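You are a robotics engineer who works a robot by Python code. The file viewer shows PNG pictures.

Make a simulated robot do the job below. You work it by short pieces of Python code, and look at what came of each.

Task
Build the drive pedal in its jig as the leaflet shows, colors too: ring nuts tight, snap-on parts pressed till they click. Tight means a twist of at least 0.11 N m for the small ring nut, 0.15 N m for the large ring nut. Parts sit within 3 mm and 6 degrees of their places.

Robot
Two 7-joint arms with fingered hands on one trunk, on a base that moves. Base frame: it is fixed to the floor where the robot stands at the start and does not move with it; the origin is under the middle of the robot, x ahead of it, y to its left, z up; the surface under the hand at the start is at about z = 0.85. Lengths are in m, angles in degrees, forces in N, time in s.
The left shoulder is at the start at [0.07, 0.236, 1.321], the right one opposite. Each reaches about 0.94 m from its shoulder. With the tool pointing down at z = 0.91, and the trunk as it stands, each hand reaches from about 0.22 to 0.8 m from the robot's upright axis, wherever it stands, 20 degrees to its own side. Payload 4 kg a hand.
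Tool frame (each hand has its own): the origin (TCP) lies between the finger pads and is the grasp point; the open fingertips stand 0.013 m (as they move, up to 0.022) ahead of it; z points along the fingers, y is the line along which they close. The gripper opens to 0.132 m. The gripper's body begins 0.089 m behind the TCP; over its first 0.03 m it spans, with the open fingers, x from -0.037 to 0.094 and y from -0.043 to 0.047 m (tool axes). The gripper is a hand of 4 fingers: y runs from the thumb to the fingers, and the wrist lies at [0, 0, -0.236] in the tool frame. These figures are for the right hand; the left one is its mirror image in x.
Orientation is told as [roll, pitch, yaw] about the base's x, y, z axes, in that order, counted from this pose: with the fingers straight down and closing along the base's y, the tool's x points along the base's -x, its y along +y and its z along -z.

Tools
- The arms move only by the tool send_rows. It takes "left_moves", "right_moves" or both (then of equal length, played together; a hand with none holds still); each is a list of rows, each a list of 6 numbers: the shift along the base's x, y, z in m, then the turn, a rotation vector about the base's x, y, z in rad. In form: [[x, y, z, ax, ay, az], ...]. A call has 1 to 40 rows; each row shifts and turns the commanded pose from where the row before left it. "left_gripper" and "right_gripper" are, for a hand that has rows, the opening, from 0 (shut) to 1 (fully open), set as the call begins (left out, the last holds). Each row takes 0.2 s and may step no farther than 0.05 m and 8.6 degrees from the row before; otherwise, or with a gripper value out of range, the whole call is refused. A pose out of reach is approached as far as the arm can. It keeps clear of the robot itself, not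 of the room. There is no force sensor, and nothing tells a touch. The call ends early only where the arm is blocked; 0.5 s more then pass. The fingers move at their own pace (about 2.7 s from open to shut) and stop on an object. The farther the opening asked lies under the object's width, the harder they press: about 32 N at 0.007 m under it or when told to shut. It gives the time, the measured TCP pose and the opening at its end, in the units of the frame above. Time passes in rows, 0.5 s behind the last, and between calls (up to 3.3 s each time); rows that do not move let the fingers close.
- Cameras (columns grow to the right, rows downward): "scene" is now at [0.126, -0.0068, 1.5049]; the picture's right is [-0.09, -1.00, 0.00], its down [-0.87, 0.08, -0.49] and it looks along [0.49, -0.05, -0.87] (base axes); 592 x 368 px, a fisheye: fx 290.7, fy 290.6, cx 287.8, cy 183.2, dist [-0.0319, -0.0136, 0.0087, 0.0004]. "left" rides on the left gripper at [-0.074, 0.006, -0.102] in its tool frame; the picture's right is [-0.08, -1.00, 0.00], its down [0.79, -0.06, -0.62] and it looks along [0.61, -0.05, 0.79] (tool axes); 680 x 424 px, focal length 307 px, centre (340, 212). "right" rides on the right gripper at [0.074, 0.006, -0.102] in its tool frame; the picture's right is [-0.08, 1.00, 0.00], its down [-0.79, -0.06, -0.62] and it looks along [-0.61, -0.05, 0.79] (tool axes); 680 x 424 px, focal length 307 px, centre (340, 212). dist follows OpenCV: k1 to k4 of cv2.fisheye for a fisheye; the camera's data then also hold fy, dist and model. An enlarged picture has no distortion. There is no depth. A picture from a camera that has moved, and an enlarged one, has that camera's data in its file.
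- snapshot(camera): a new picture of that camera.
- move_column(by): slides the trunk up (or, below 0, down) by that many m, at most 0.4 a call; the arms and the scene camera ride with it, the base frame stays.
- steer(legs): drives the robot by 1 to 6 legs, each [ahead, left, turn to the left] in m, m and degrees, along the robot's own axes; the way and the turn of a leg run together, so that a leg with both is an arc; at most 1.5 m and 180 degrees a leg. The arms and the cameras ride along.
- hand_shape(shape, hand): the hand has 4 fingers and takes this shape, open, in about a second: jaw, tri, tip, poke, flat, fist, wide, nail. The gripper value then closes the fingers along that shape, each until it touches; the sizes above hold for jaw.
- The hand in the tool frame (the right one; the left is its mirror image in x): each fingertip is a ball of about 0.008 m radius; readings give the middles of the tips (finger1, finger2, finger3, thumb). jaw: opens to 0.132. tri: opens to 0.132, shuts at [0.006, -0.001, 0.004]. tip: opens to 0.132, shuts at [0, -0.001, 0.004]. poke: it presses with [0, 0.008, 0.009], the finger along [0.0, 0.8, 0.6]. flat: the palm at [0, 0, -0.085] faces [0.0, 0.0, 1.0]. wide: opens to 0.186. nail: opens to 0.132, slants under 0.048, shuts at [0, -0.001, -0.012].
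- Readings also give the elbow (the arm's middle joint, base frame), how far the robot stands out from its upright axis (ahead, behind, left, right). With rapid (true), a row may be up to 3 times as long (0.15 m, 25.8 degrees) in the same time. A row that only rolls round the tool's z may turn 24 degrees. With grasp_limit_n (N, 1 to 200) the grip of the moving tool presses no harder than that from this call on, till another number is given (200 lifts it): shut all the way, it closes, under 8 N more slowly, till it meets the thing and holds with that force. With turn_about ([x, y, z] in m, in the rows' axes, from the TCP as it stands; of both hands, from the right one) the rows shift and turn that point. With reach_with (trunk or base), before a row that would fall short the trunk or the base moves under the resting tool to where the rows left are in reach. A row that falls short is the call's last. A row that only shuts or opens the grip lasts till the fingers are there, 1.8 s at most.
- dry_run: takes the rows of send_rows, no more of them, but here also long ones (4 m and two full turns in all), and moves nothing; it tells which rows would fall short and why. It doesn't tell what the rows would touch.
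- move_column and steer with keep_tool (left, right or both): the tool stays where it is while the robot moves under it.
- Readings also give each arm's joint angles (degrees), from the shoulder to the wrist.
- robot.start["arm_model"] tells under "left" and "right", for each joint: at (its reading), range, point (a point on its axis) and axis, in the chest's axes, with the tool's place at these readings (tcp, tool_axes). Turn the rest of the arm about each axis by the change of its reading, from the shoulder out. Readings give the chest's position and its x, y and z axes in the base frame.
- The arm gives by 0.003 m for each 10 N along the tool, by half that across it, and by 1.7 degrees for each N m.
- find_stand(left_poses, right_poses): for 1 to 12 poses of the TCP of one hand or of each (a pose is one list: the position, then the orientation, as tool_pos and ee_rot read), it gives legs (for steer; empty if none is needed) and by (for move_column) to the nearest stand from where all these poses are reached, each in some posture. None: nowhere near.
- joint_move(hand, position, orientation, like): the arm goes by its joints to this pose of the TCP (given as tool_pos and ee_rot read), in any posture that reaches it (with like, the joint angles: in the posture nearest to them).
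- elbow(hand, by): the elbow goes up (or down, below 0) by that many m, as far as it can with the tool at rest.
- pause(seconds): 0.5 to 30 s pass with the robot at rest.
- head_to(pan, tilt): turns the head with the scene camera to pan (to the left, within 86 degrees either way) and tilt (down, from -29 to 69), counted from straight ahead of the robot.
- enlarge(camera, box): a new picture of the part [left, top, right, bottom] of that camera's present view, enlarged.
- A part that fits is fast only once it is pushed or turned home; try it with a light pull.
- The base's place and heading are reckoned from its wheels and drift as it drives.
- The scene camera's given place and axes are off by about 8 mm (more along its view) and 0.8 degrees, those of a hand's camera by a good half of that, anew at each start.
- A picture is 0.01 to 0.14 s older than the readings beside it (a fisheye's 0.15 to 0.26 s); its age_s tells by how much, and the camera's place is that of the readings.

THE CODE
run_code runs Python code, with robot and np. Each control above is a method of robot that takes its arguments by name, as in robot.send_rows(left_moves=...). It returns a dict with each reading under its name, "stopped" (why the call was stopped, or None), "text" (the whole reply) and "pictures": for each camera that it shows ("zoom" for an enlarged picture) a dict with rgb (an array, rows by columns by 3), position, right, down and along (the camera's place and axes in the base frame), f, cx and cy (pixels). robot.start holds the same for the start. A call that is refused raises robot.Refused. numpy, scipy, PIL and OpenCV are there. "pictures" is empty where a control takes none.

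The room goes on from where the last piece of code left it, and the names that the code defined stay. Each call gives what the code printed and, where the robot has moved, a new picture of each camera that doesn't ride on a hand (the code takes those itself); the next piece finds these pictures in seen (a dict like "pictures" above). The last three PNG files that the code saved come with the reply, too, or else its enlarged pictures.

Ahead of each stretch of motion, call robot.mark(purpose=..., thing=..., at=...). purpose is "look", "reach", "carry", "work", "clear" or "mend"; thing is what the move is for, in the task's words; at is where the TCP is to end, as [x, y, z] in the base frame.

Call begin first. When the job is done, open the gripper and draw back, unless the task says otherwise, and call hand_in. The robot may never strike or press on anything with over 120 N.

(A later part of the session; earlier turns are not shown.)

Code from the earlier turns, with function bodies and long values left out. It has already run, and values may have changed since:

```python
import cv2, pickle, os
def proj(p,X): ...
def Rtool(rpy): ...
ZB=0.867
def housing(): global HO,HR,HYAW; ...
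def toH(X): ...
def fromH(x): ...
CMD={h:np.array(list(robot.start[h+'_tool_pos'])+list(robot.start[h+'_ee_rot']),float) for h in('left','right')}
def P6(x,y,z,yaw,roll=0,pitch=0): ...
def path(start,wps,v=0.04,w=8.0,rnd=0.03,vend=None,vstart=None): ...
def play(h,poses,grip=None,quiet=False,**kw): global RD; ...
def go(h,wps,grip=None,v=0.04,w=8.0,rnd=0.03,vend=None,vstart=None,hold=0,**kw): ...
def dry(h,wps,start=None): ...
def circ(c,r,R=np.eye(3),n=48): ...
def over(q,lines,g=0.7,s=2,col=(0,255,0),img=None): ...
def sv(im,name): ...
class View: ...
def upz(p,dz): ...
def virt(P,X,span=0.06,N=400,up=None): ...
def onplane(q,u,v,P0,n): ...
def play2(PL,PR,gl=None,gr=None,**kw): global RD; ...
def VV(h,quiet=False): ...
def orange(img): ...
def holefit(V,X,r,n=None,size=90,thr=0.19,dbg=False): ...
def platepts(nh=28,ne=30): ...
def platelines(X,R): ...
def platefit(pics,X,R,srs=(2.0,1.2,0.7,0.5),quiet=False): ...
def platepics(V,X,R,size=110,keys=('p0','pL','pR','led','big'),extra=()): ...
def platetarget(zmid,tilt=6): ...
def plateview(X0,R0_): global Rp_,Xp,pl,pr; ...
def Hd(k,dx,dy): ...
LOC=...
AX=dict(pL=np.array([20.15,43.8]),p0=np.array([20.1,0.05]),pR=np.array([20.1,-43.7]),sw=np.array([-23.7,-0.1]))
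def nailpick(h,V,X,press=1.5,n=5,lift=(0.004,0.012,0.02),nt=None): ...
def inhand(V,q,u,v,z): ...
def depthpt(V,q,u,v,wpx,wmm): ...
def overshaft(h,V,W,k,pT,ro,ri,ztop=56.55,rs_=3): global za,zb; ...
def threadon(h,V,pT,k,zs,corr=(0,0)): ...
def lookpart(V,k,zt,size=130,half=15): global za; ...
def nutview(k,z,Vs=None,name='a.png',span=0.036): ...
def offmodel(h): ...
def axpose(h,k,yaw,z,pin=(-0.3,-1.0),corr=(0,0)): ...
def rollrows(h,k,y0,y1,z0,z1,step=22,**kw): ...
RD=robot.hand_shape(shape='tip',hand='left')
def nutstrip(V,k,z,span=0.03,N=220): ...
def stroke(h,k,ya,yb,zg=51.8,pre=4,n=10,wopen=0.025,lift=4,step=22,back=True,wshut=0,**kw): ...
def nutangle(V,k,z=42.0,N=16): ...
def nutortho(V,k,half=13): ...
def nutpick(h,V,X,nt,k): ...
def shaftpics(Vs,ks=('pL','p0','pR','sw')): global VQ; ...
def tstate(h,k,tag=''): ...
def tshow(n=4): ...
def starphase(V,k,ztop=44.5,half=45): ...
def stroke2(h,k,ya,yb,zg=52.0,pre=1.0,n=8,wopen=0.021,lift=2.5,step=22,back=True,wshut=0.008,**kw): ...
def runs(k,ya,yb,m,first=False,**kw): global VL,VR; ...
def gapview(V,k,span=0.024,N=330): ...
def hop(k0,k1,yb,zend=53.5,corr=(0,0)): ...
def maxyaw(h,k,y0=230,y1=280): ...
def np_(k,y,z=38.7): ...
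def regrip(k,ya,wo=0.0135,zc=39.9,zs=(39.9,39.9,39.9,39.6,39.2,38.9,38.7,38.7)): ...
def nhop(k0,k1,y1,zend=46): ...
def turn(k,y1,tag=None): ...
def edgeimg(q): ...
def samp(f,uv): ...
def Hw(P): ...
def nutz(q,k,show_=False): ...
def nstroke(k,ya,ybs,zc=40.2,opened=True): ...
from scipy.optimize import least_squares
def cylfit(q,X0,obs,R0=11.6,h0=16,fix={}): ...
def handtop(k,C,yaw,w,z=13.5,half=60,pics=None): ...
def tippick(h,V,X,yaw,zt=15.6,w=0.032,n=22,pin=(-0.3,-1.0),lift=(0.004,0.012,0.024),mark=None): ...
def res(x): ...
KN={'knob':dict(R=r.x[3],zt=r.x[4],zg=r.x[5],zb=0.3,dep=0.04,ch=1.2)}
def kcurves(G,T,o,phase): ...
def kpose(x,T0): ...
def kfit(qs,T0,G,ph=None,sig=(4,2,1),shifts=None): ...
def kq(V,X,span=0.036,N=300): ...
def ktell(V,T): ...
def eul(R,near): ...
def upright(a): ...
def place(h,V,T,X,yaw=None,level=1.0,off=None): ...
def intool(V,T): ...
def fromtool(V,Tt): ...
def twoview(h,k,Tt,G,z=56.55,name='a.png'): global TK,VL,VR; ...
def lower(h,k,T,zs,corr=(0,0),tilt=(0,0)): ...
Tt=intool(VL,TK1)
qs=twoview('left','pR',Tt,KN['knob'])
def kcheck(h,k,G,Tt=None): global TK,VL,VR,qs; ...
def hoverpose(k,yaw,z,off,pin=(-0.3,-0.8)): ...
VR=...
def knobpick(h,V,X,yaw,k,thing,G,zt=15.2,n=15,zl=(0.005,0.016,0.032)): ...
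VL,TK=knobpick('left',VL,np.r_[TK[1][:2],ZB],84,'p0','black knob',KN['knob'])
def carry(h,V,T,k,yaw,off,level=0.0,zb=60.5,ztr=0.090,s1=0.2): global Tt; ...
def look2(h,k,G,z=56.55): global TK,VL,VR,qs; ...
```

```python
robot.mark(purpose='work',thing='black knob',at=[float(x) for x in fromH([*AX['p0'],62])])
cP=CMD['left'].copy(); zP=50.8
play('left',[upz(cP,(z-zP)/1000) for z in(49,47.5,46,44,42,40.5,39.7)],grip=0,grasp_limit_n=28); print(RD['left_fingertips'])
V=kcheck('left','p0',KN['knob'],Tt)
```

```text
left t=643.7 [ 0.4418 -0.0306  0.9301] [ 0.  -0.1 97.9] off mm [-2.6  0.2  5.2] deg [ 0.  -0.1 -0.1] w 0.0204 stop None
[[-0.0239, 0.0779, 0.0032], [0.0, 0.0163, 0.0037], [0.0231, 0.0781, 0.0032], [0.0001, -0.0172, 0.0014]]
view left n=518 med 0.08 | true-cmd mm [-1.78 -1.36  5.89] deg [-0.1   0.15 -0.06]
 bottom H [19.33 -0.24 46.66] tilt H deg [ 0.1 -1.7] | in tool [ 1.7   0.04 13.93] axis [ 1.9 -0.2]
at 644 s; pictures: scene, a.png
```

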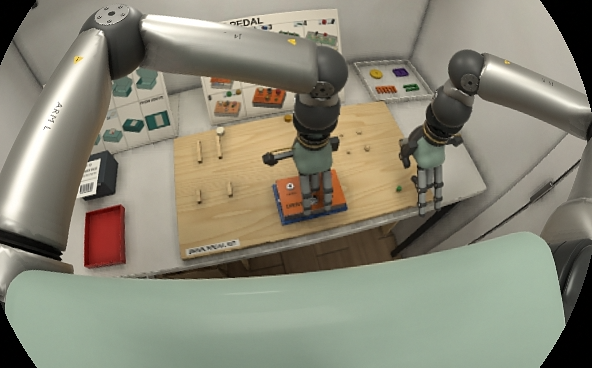

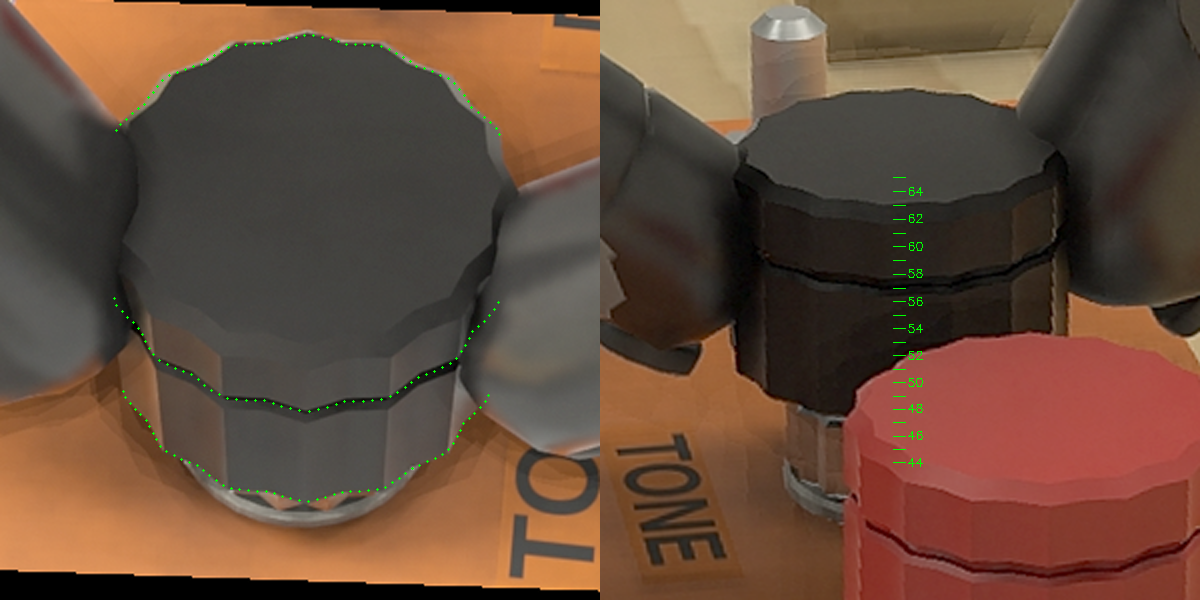

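```python
def pull(h,load,k,G,n=1.5):
    c1=CMD[h].copy()
    play(h,[upz(c1,load*s_/1000) for s_ in(0.5,0.9,1.0)],quiet=True)
    c2=CMD[h].copy()
    play(h,[c2,c2]+[upz(c2,z/1000) for z in(1,2.5,3.6)],grip=0,grasp_limit_n=n); print(RD[h+'_fingertips'])
    return kcheck(h,k,G)
V=pull('left',5.6,'p0',KN['knob'])
```

```text
left t=646.7 [ 0.4418 -0.0298  0.9349] [ 0.1  0.  97.8] off mm [-2.6  1.   0.8] deg [ 0.1  0.  -0.2] w 0.019 stop None
[[-0.0222, 0.0956, -0.0067], [-0.0001, 0.0175, 0.0049], [0.0233, 0.0975, -0.0076], [-0.0003, -0.0198, 0.0043]]
view left n=487 med 0.08 | true-cmd mm [-2.09 -1.14  0.5 ] deg [ 0.12  0.1  -0.22]
 bottom H [19.34 -0.21 46.7 ] tilt H deg [ 0.2 -1.6] | in tool [ 1.94 -0.31 17.71] axis [ 1.7 -0.1]
at 647 s; pictures: scene, a.png
```

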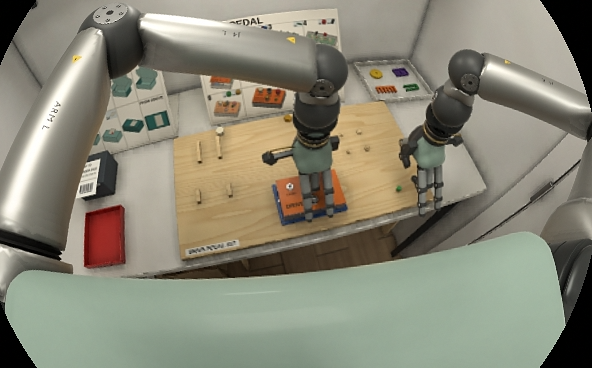

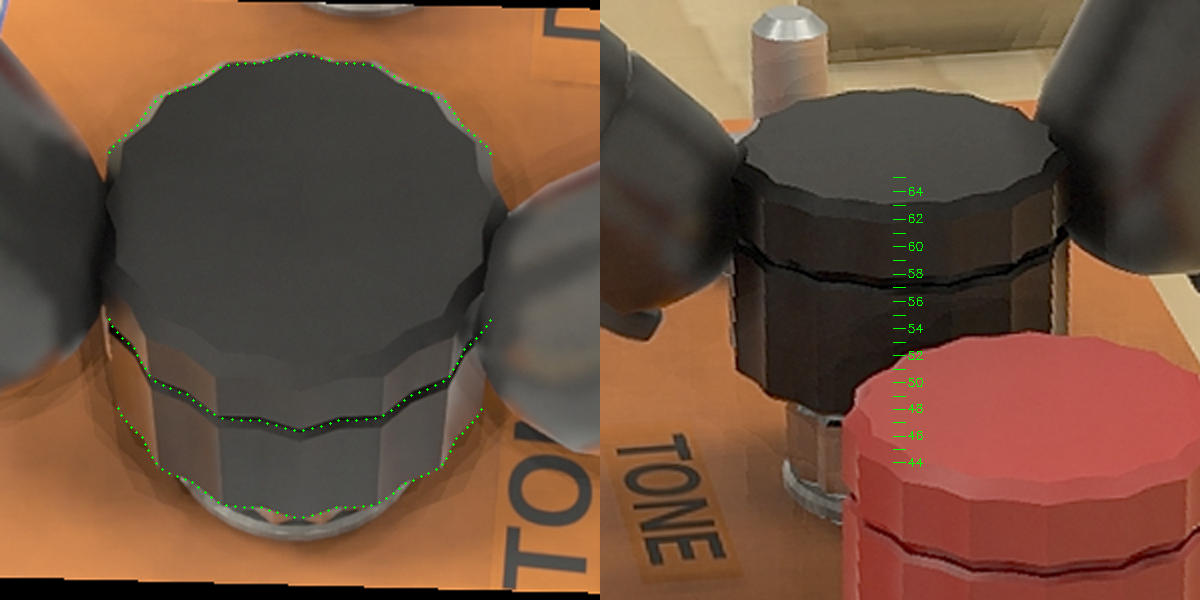

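```python
c0=CMD['left'].copy(); hv=hoverpose('kC',152,40,(-3.0,-2.5,0))
w2=c0+(hv-c0)*0.8; w2[2]=ZB+0.086
wps=[upz(c0,0.025),w2,hv]; r=dry('left',wps+[upz(hv,-0.025)])
if 'every row is in reach' in r['text']:
    robot.mark(purpose='clear',thing='black knob',at=[float(x) for x in upz(c0,0.025)[:3]])
    ps=path(c0,wps,v=0.045,rnd=0.015,vstart=0.008,vend=0.008)
    play('left',[c0,upz(c0,0.001)]+ps[:2],grip=0.032,grasp_limit_n=15,quiet=True)
    robot.mark(purpose='reach',thing='cream knob',at=[float(x) for x in LOC['kC']+[0,0,0.016]])
    play('left',ps[2:])
    VL=VV('left'); q1=kq(VL,LOC['kC']+[0,0,0.007]); TK,ph,ims,sc=kfit([q1],(HR.copy(),LOC['kC'].copy()),KN['knob']); ktell(VL,TK); print(toH(LOC['kC']),sc)
    VR=VV('right'); sv(np.hstack([ims[0],over(kq(VR,fromH([*AX['p0'],51]),0.06),[],0.7,2)]),'a.png'); sv(over(VL.z(LOC['kC'],260),[],0.7,1),'b.png')
```

```text
every row is in reach
left fingertips at the last pose, as now bent (base frame): [[0.58, 0.112, 0.893], [0.637, 0.169, 0.881], [0.619, 0.089, 0.893], [0.655, 0.203, 0.882]]
left t=651.6 [0.6461 0.1844 0.9106] [  0.   -0.1 151.6] off mm [-2.8  0.1  0.4] deg [ 0.  -0.1 -0.4] w 0.0324 stop None
view left n=110 med 0.07 | true-cmd mm [-1.57 -2.55  1.18] deg [-0.03  0.08 -0.36]
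 bottom H [251.62 186.01  -0.06] tilt H deg [ 0.7 -0. ] | in tool [-1.15 -0.86 41.24] axis [ 0.7 -0.4]
[250.7893 185.728    0.    ] 1.2812892123634518
view right n=806 med 0.09 | true-cmd mm [ 0.12  0.8  -0.91] deg [ 0.12 -0.21  0.2 ]
at 652 s; pictures: scene, a.png, b.png
```

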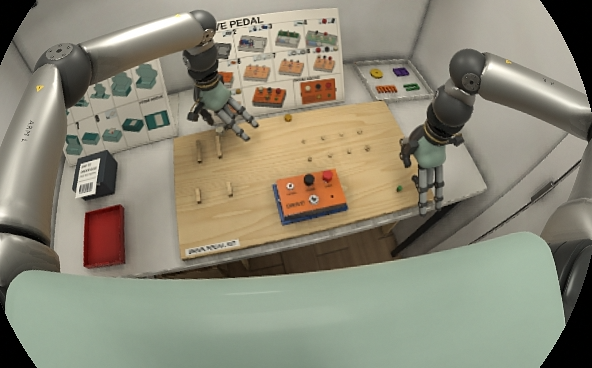

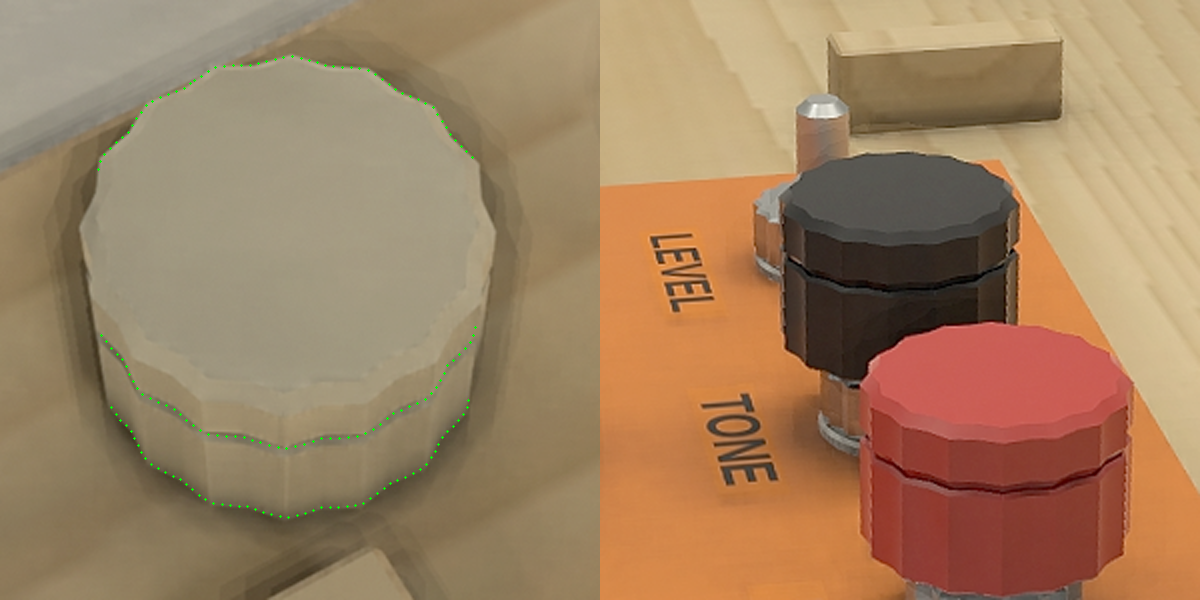

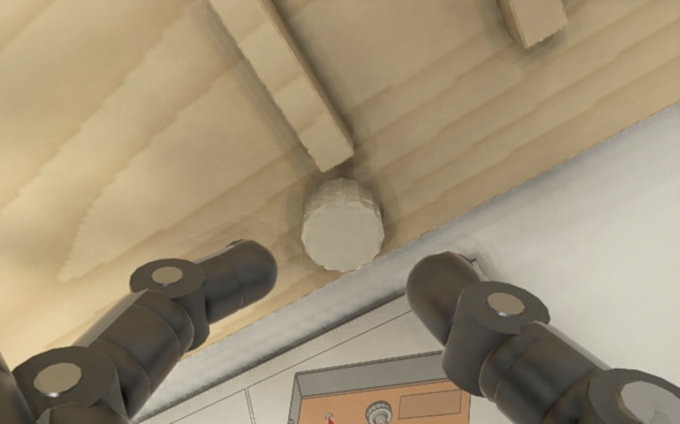

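```python
VL,TK=knobpick('left',VL,np.r_[TK[1][:2],ZB],152,'pL','cream knob',KN['knob'])
```

```text
left t=652.8 [0.6443 0.1859 0.8861] [  0.   -0.1 151.6] off mm [-3.8  1.3  1.9] deg [ 0.  -0.1 -0.4] w 0.0324 stop None
view left n=66 med 0.08 | true-cmd mm [-1.32 -2.51  1.56] deg [ 0.   -0.07 -0.36]
base in tool [-0.4536 -0.8574 15.5879]
left t=654.9 [0.6443 0.1857 0.8862] [  0.   -0.1 151.6] off mm [-3.8  1.1  2. ] deg [ 0.  -0.1 -0.4] w 0.0198 stop None
[[-0.0226, 0.0853, 0.0006], [0.0004, 0.0149, 0.0048], [0.0228, 0.0824, 0.0028], [0.0002, -0.0203, 0.003]]
view left n=129 med 0.10 | true-cmd mm [-1.93 -3.17  0.72] deg [ 0.01  0.07 -0.4 ]
 bottom H [250.18 186.84  33.91] tilt H deg [ 0.3 -0.5] | in tool [-1.92 -1.54 12.84] axis [0.6 0.2]
1.2587718445427396
at 656 s; pictures: scene, a.png
```

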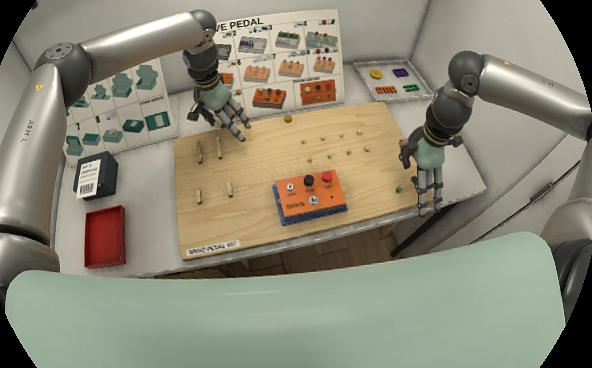

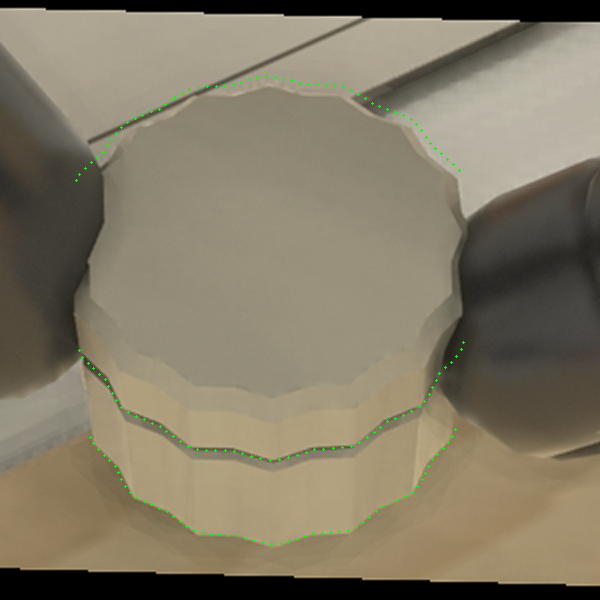

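```python
TK=(HR.copy(),VL.fromT([-0.4,-1.55,15.5]))
carry('left',VL,TK,'pL',108,(-2.0,-1.3,0.5)); look2('left','pL',KN['knob'])
```

```text
every row is in reach
left fingertips at the last pose, as now bent (base frame): [[0.345, 0.007, 0.946], [0.42, 0.006, 0.942], [0.367, -0.035, 0.943], [0.453, 0.017, 0.944]]
left t=658.3 [0.4353 0.0111 0.9463] [  0.   -0.1 107.7] off mm [-2.2  1.1  0.6] deg [ 0.  -0.1 -0.3] w 0.0196 stop None
view left n=444 med 0.10 | true-cmd mm [-1.4  -1.37  1.48] deg [-0.03 -0.03 -0.34]
view right n=680 med 0.09 | true-cmd mm [ 0.4   0.8  -1.07] deg [ 0.15 -0.22  0.22]
 bottom H [20.03 44.1  62.13] tilt H deg [-0.7 -1.6] | in tool [-0.99 -1.62 14.85] axis [1.4 0.9]
 axis [19.47 43.63] score 2.1413600597451143
at 658 s; pictures: scene, a.png
```

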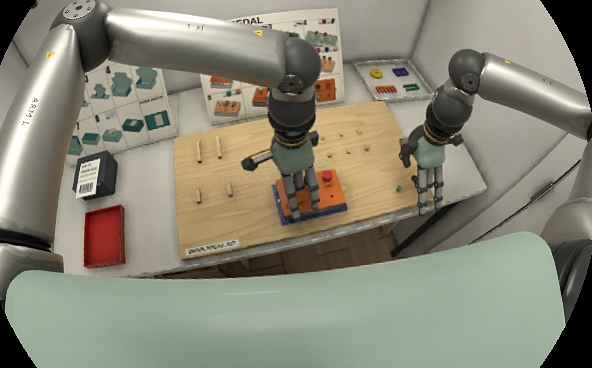

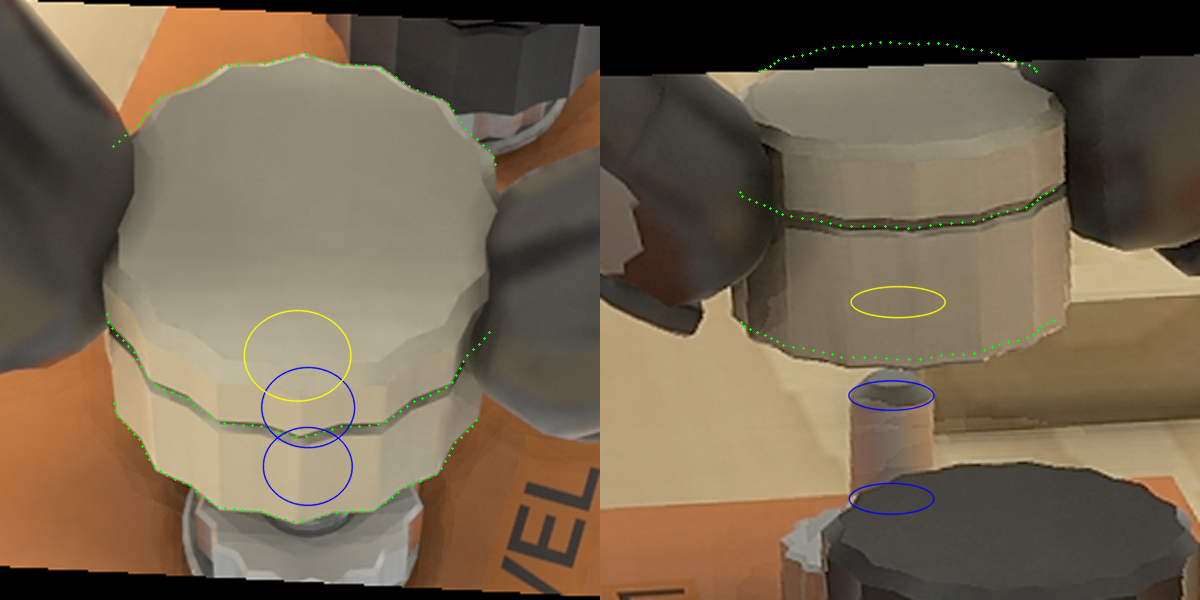

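```python
lower('left','pL',TK,[59.5,56.5,53.5,51],corr=(0.1,0.2))
look2('left','pL',KN['knob'])
```

```text
left t=659.4 [0.4348 0.0102 0.9361] [  0.   -0.2 107.7] off mm [-2.3  0.5  1.6] deg [ 0.  -0.2 -0.3] w 0.0196 stop None
view left n=340 med 0.14 | true-cmd mm [-1.38 -1.08  1.52] deg [-0.06 -0.05 -0.26]
view right n=624 med 0.08 | true-cmd mm [ 0.23  0.83 -0.93] deg [ 0.14 -0.21  0.2 ]
 bottom H [19.64 44.13 51.04] tilt H deg [-0.7 -1.6] | in tool [-0.99 -1.63 14.86] axis [1.4 0.9]
 axis [19.47 43.63] score 2.080671108324575
at 659 s; pictures: scene, a.png
```

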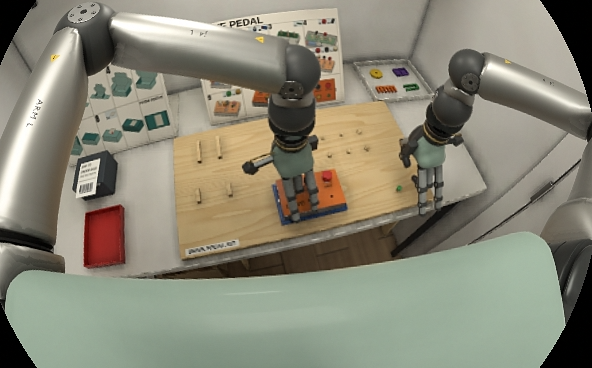

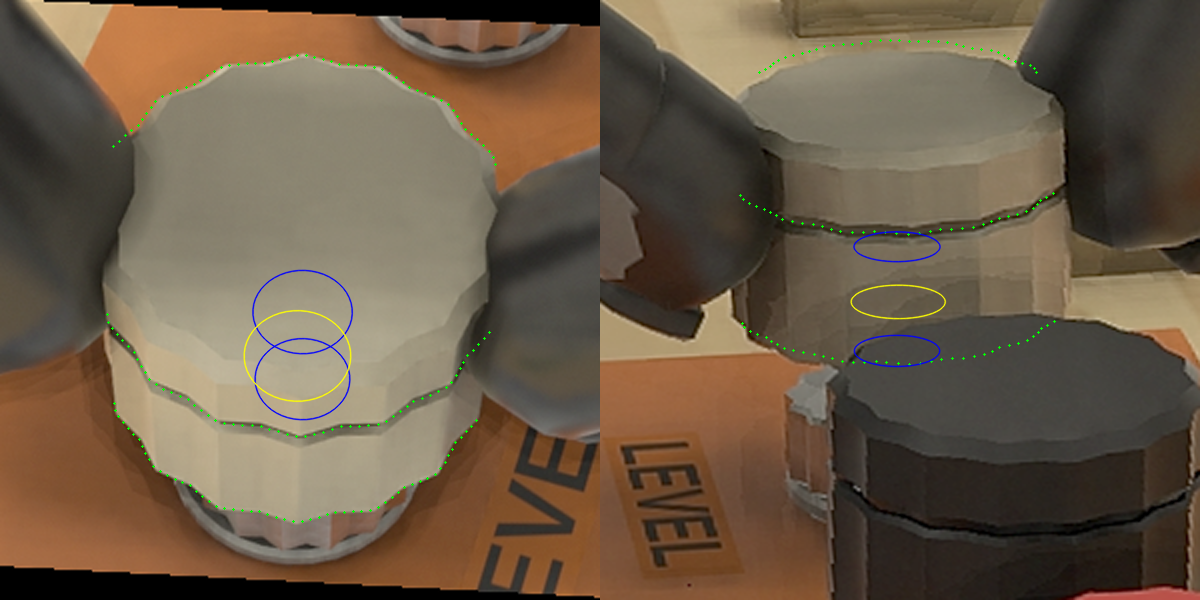

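```python
robot.mark(purpose='work',thing='cream knob',at=[float(x) for x in fromH([*AX['pL'],62])])
cP=CMD['left'].copy(); zP=50.8
play('left',[upz(cP,(z-zP)/1000) for z in(49,47.5,46,44,42,40.5,39.7)],grip=0,grasp_limit_n=28); print(RD['left_fingertips'])
V=kcheck('left','pL',KN['knob'],Tt)
```

```text
left t=660.9 [0.4343 0.0111 0.9308] [ -0.1   0.  107.8] off mm [-2.8  1.4  7.4] deg [-0.1  0.  -0.2] w 0.0197 stop None
[[-0.0235, 0.0886, -0.001], [-0.0005, 0.0153, 0.0038], [0.0227, 0.0778, 0.0031], [0.0, -0.0193, 0.0017]]
view left n=406 med 0.10 | true-cmd mm [-1.1  -1.03  7.43] deg [-0.16  0.14 -0.24]
 bottom H [19.34 44.08 47.53] tilt H deg [ 0.4 -1.5] | in tool [-1.08 -1.02 13.17] axis [ 1.7 -0.3]
at 661 s; pictures: scene, a.png
```

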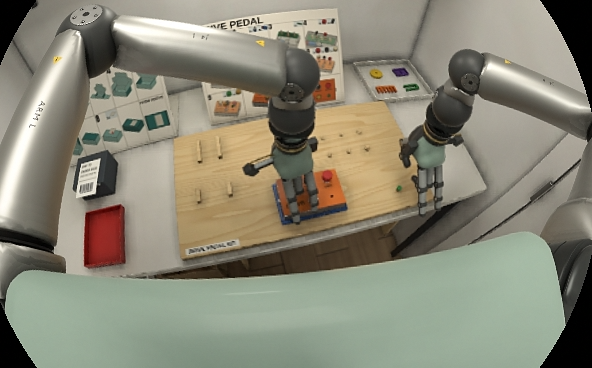

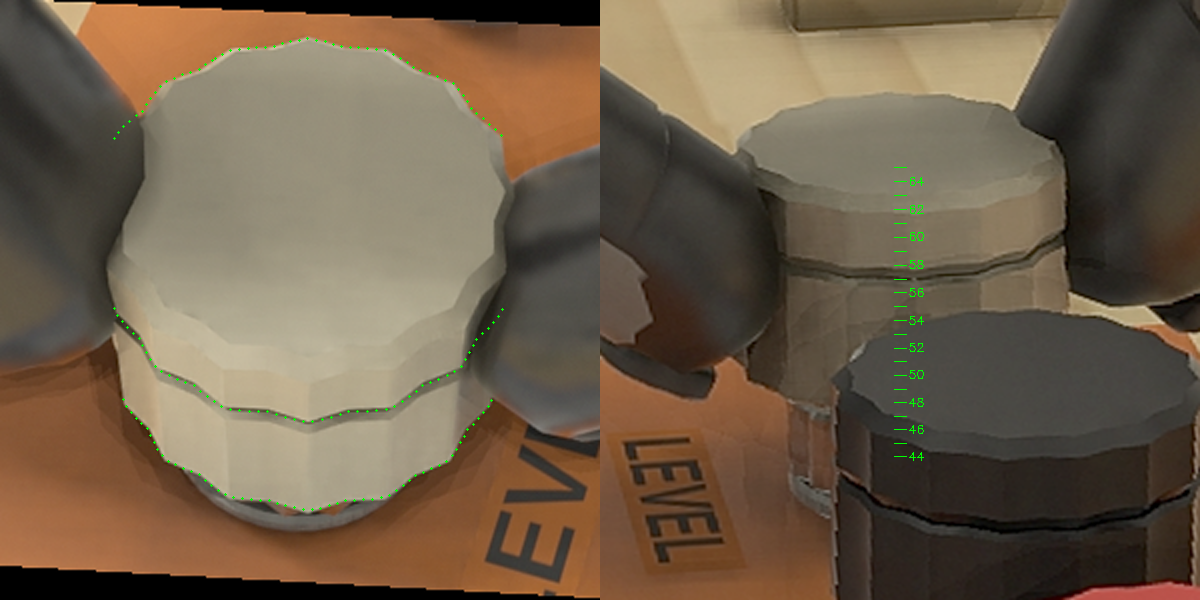

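```python
V=pull('left',5.9,'pL',KN['knob'])
```

```text
left t=663.1 [0.4345 0.0104 0.935 ] [  0.   -0.2 107.7] off mm [-2.6  0.7  2.1] deg [ 0.  -0.2 -0.3] w 0.0187 stop None
[[-0.0226, 0.0911, -0.003], [0.0006, 0.0171, 0.0054], [0.0229, 0.0911, -0.0027], [0.0002, -0.0209, 0.0038]]
view left n=423 med 0.12 | true-cmd mm [-1.48 -1.12  0.91] deg [-0.01 -0.   -0.27]
 bottom H [19.27 43.93 47.58] tilt H deg [ 0.2 -1.5] | in tool [-0.88 -1.35 16.1 ] axis [1.5 0. ]
at 663 s; pictures: scene, a.png
```

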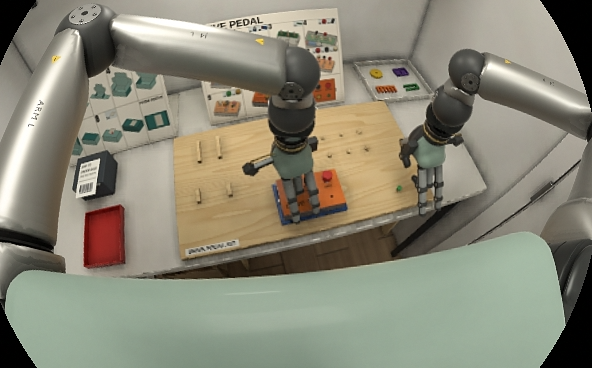

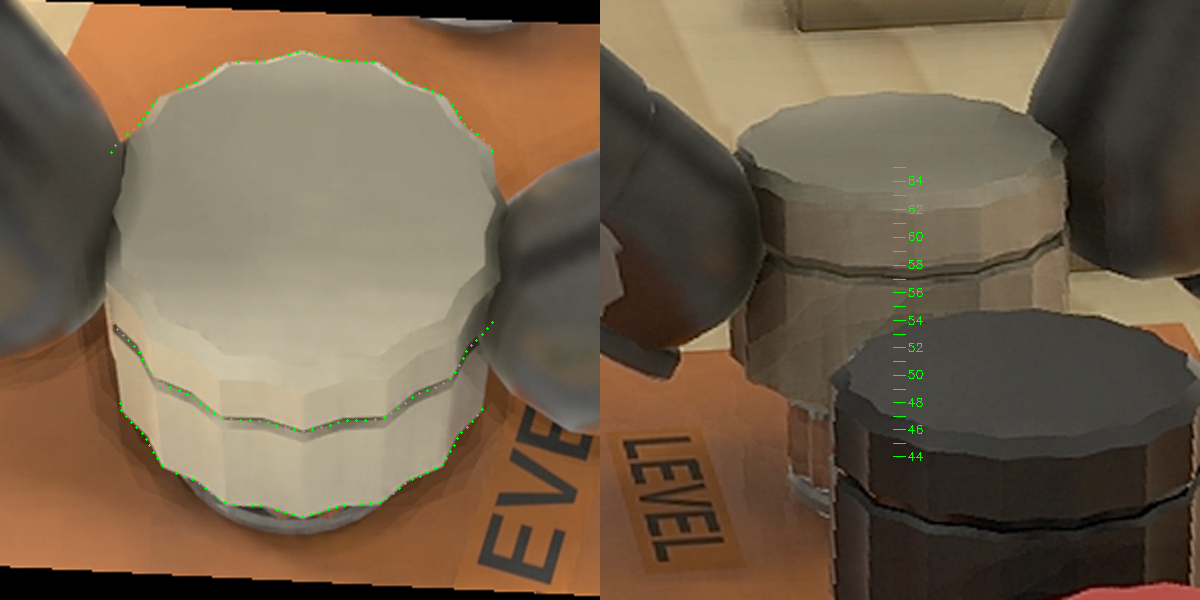

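```python
VR=VV('right'); VS=View('scene'); X=LOC['led']+[0,0,0.011]
qL1=kq(VR,X,0.03); qL2=virt([VS.z(X,60)],X,0.03,300,up=[0,0,1])
L=[circ(LOC['led']+[0,0,0.015],0.0052),circ(LOC['led']+[0,0,0.009],0.0063),circ(LOC['led'],0.0057)]
sv(np.hstack([over(qL1,L,0.7,2),over(qL2,L,0.7,2)]),'a.png'); sv(np.hstack([over(qL1,[],0.7,2),over(qL2,[],0.7,2)]),'b.png')
Xh=fromH([-23.8,-44.5,37.05]); qH1=kq(VR,Xh,0.02); qH2=kq(VL,Xh,0.02); sv(np.hstack([over(q,[circ(Xh,0.0033)],0.7,2) for q in(qH1,qH2)]),'c.png')
```

```text
view right n=690 med 0.08 | true-cmd mm [ 0.25  0.85 -0.9 ] deg [ 0.15 -0.21  0.21]
view scene n=1526 med 0.12
at 663 s; pictures: a.png, b.png, c.png
```

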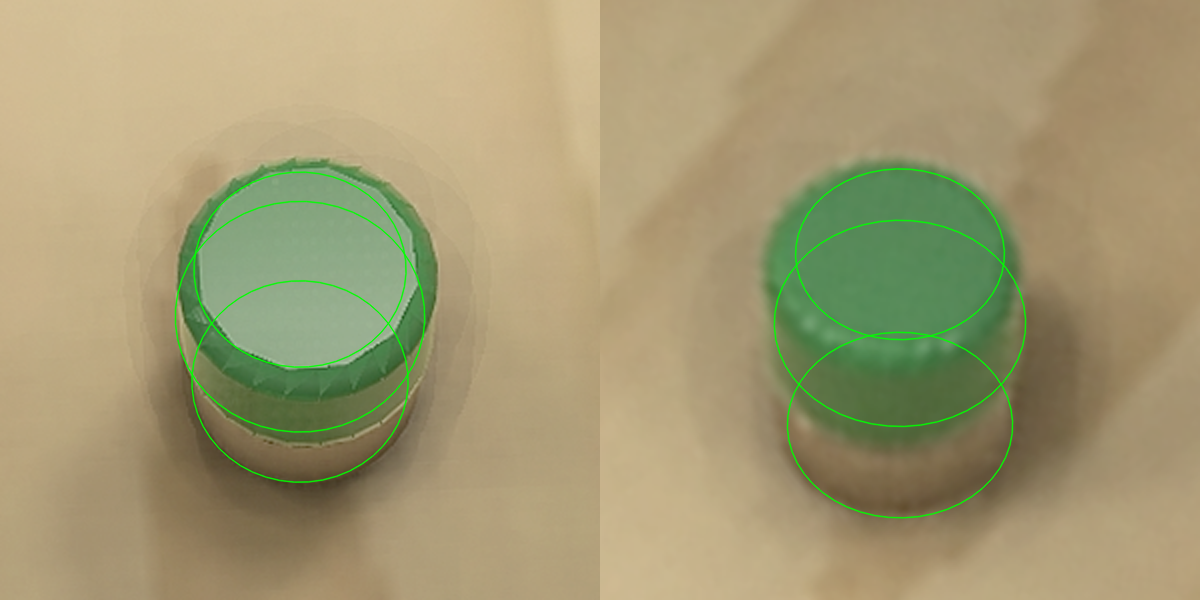

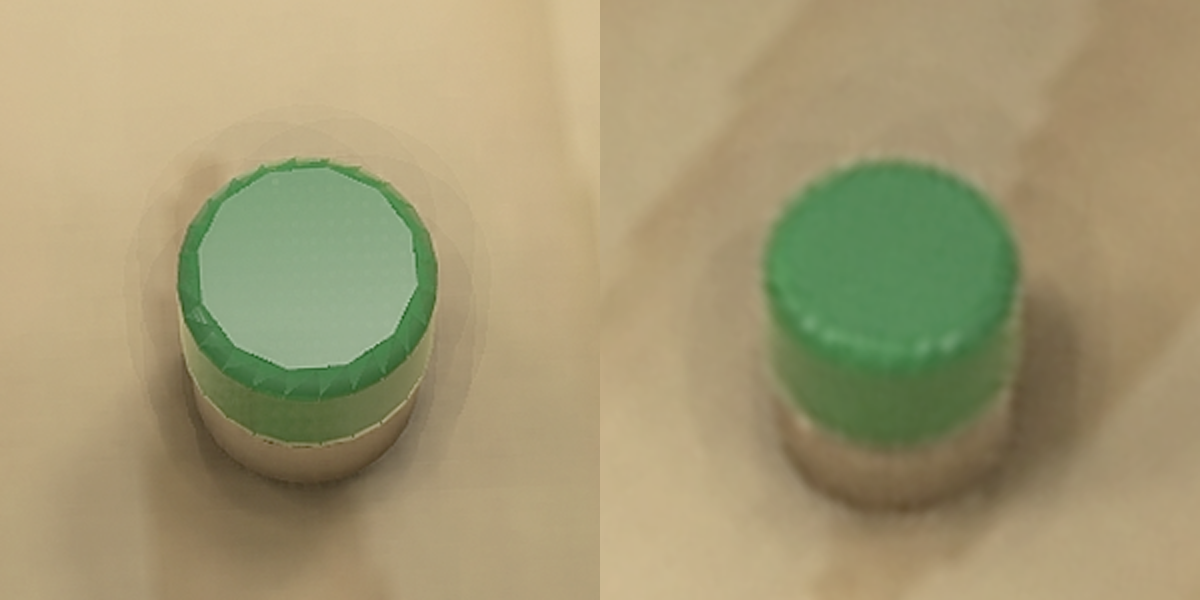

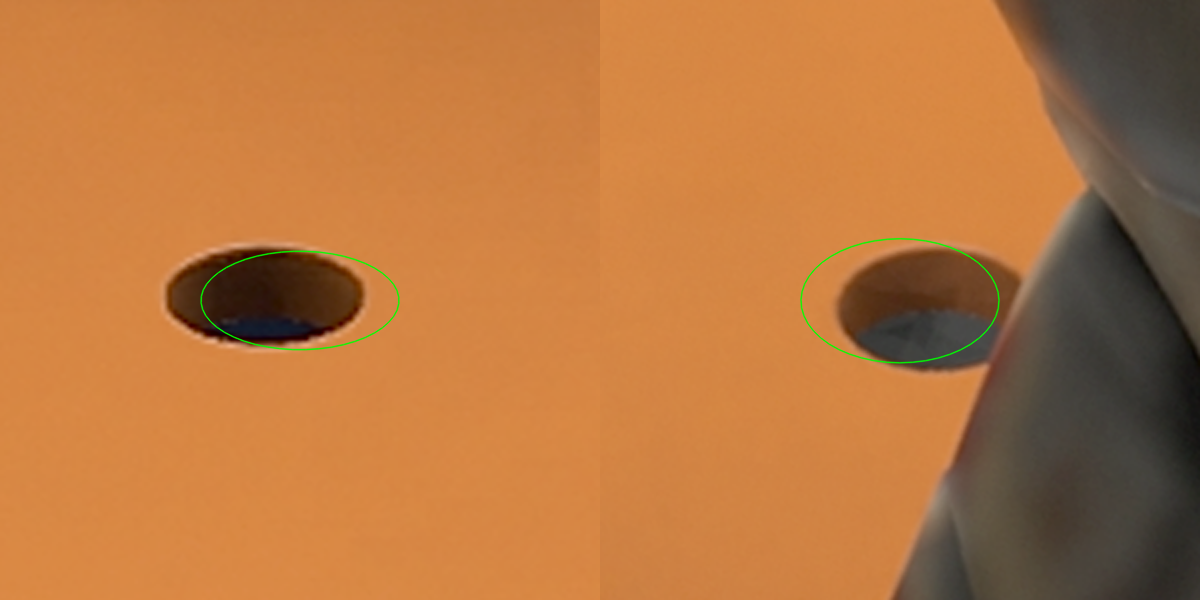

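```python
print('hole',toH(onplane(qH1,265,296,Xh,np.array([0,0,1.]))),toH(onplane(qH2,337,310,Xh,np.array([0,0,1.]))))
def ex(q,C,r,z):
    t=proj(q,circ(C+[0,0,z/1000],r/1000))*2; return t[:,0].min(),t[:,0].max(),t[:,1].min(),t[:,1].max()
def res(x):
    C=LOC['led']+HR@np.r_[x[0],x[1],0]/1000; zt,zb,R,rt,Rb=x[2:]; o=[]
    e=ex(qL1,C,rt,zt); o+=[e[0]-198,e[1]-418,e[2]-166,e[3]-369]
    e=ex(qL1,C,R,zt-1.4); o+=[e[0]-177,e[1]-438]
    o+=[ex(qL1,C,R,zb)[3]-446,ex(qL1,C,Rb,0)[3]-485]
    e=ex(qL2,C,R,zt-1.4); o+=[e[0]-164,e[1]-419,e[2]-163,ex(qL2,C,R,zb)[3]-450,ex(qL2,C,Rb,0)[3]-513]
    o+=[ex(qL2,C,Rb,0)[0]-181,ex(qL2,C,Rb,0)[1]-408]
    return o
r=least_squares(res,[0,0,15,8,6.3,5.2,5.7]); print(np.round(r.x,2),np.round(r.fun,1)); xl=r.x
Xled=LOC['led']+HR@np.r_[xl[0],xl[1],xl[2]]/1000
```

```text
hole [-24.9463 -44.152   37.05  ] [-24.9464 -43.8051  37.05  ]
[ 0.39  0.03 15.05  6.84  6.39  5.41  5.76] [-0.1  0.2  0.8  0.4  1.7 -0.8  1.5 -3.   1.1  2.2 -1.  -0.9  2.6 -1.5 -0.9]
at 663 s; pictures: none, as the robot has not moved
```

```python
AX['led']=np.array([-24.95,-44.0])
c0=CMD['left'].copy(); parkL=P6(*fromH([5,180,92]),100)
robot.mark(purpose='clear',thing='cream knob',at=[float(x) for x in parkL[:3]])
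ps=path(c0,[upz(c0,0.028),parkL],v=0.04,rnd=0.015,vstart=0.008)
play('left',[c0,upz(c0,0.001)]+ps[:2],grip=0.032,quiet=True)
hv=P6(*(Xled+[0,0,0.007]-np.array([0.4,0.3,-0.3])/1000-Rtool([0,0,66])@np.array([0,-1.3,0])/1000),66)
r=dry('right',[hv,upz(hv,-0.013)])
robot.mark(purpose='reach',thing='green LED lens',at=[float(x) for x in Xled-[0,0,0.0058]])
play2(ps[2:],path(CMD['right'],[upz(hv,0.02),hv],v=0.02,rnd=0.01,vend=0.005),gr=0.0145)
VR=VV('right'); VL=VV('left'); za=VR.z(Xled,100); print('top in tool',VR.toT(Xled),RD['right_fingertips'])
sv(over(za,[circ(Xled,xl[5]/1000),circ(Xled-[0,0,(xl[2]-xl[3])/1000],xl[4]/1000)],0.7,2),'a.png')
```

```text
every row is in reach
right fingertips at the last pose, as now bent (base frame): [[0.317, -0.247, 0.891], [0.402, -0.26, 0.89], [0.335, -0.205, 0.891], [0.439, -0.276, 0.891]]
left t=667.3 [0.4    0.1422 0.9637] [ 0.2  0.  99.6] off mm [-3.4 -0.3  1.5] deg [ 0.2  0.  -0.4] w 0.0321 stop None
right t=667.3 [ 0.4197 -0.268   0.8936] [ 0.1  0.1 65.7] off mm [-0.1 -0.3  1.1] deg [ 0.1  0.1 -0.3] w 0.0139 stop None
view right n=565 med 0.07 | true-cmd mm [0.94 0.19 0.23] deg [ 0.07  0.04 -0.17]
view left n=523 med 0.10 | true-cmd mm [-2.32 -2.54  2.25] deg [ 0.13  0.18 -0.47]
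top in tool [ 0.115  -0.7724  7.5295] [[0.0229, 0.1019, -0.0118], [-0.0003, 0.0156, -0.0104], [-0.0231, 0.1015, -0.0101], [0.0001, -0.0171, -0.0117]]
at 667 s; pictures: scene, a.png
```

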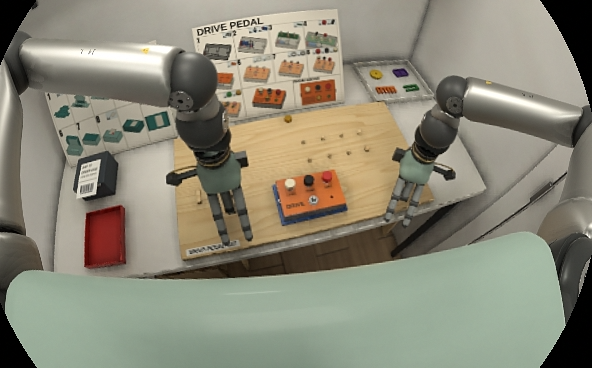

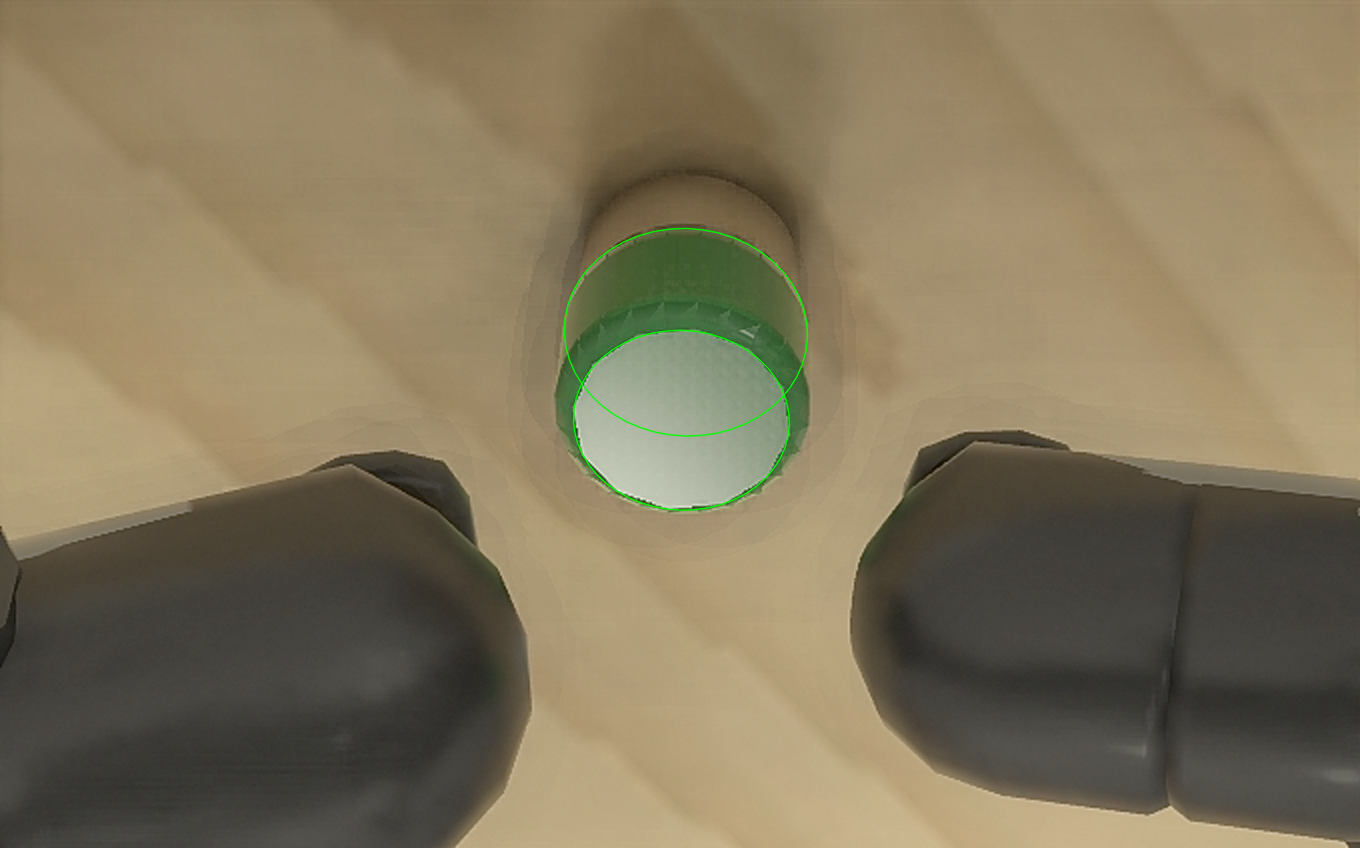

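```python
c0=CMD['right'].copy(); tg=c0.copy(); tg[:3]+=Xled-VR.fromT([0.1,-1.2,-5.8])
m=tg.copy(); m[2]=tg[2]+0.45*(c0[2]-tg[2]); play('right',[m,upz(tg,0.0015),tg])
VR=VV('right'); t_=VR.toT(Xled); print('top in tool',t_); tg=upz(tg,np.clip(-5.8-t_[2],-1,1)/1000)
play('right',[tg]*5,grip=0,grasp_limit_n=6); print(RD['right_fingertips'])
VR=VV('right'); za=VR.z(VR.fromT([0,-1.2,-4]),100); sv(over(za,[circ(Xled,xl[5]/1000),circ(Xled-[0,0,(xl[2]-xl[3])/1000],xl[4]/1000)],0.7,2),'a.png')
```

```text
right t=668.2 [ 0.4189 -0.267   0.8788] [ 0.1  0.1 65.7] off mm [-0.5  0.6 -0.4] deg [ 0.1  0.1 -0.3] w 0.0139 stop None
view right n=422 med 0.08 | true-cmd mm [0.86 1.15 0.01] deg [ 0.07  0.01 -0.18]
top in tool [ 0.937  -1.6645 -6.0248]
right t=670.0 [ 0.4191 -0.2669  0.8793] [ 0.1  0.  65.7] off mm [-0.3  0.7 -0.1] deg [ 0.1  0.  -0.3] w 0.0063 stop None
[[0.0228, 0.0816, 0.0025], [0.0, 0.0113, -0.0115], [-0.0228, 0.0871, 0.0001], [0.0002, -0.0141, -0.0118]]
view right n=496 med 0.08 | true-cmd mm [1.09 1.28 0.09] deg [ 0.05 -0.   -0.14]
at 670 s; pictures: scene, a.png
```

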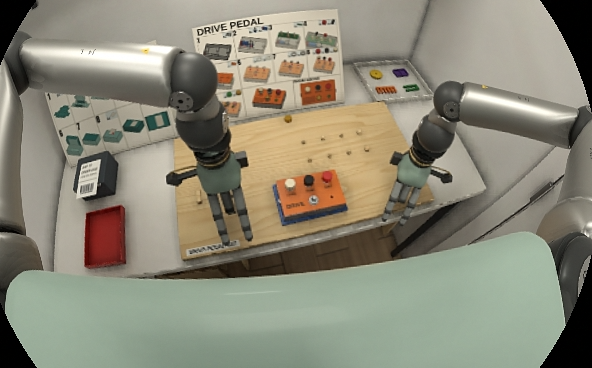

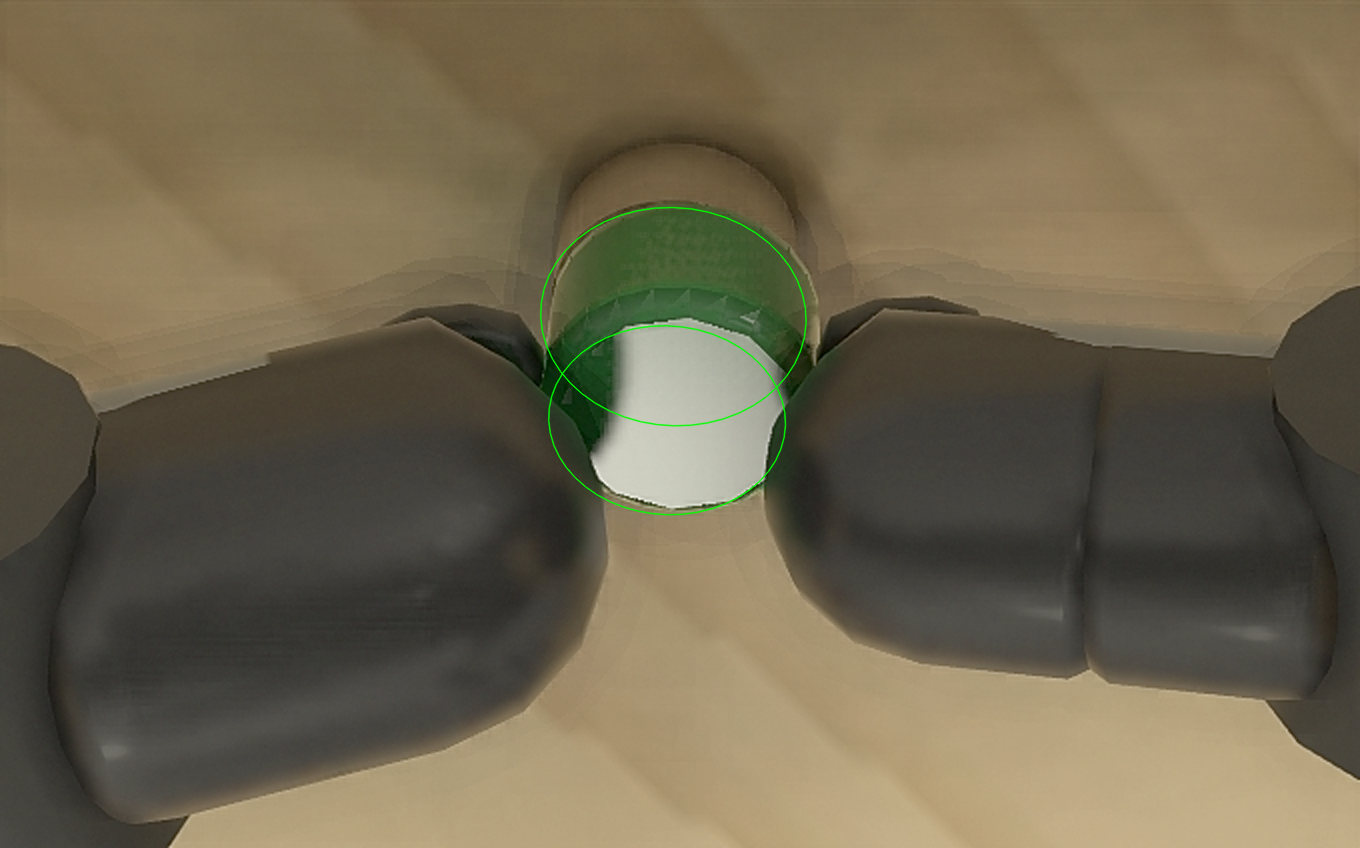

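```python
robot.mark(purpose='carry',thing='green LED lens',at=[float(x) for x in fromH([*AX['led'],39.5])])
t2=tg.copy(); t2[:3]+=VR.R@np.array([-0.2,-0.4,0])/1000
play('right',[upz(t2,z) for z in(0.003,0.008,0.016,0.026)]); print(RD['right_fingertips'])
VR=VV('right'); VL=VV('left'); za=VR.z(VR.fromT([0,-1.2,-2]),100); sv(over(za,[],0.7,2),'a.png')
VS=View('scene'); X=VR.fromT([1,-1.3,2]); sv(np.hstack([over(kq(VL,X,0.04),[],0.7,2),over(virt([VS.z(X,60)],X,0.04,300,up=[0,0,1]),[],0.7,2)]),'b.png')
```

```text
right t=671.2 [ 0.418  -0.267   0.9042] [ 0.1  0.  65.7] off mm [-1.9  0.5 -1.2] deg [ 0.1  0.  -0.3] w 0.0062 stop None
[[0.0233, 0.0778, 0.0043], [0.0, 0.0113, -0.0115], [-0.0229, 0.0837, 0.0014], [0.0002, -0.0141, -0.0118]]
view right n=604 med 0.08 | true-cmd mm [ 0.25  0.55 -0.91] deg [ 0.06 -0.04 -0.18]
view left n=489 med 0.12 | true-cmd mm [-2.36 -2.17  1.83] deg [ 0.14  0.18 -0.46]
view scene n=1206 med 0.14
at 671 s; pictures: scene, a.png, b.png
```

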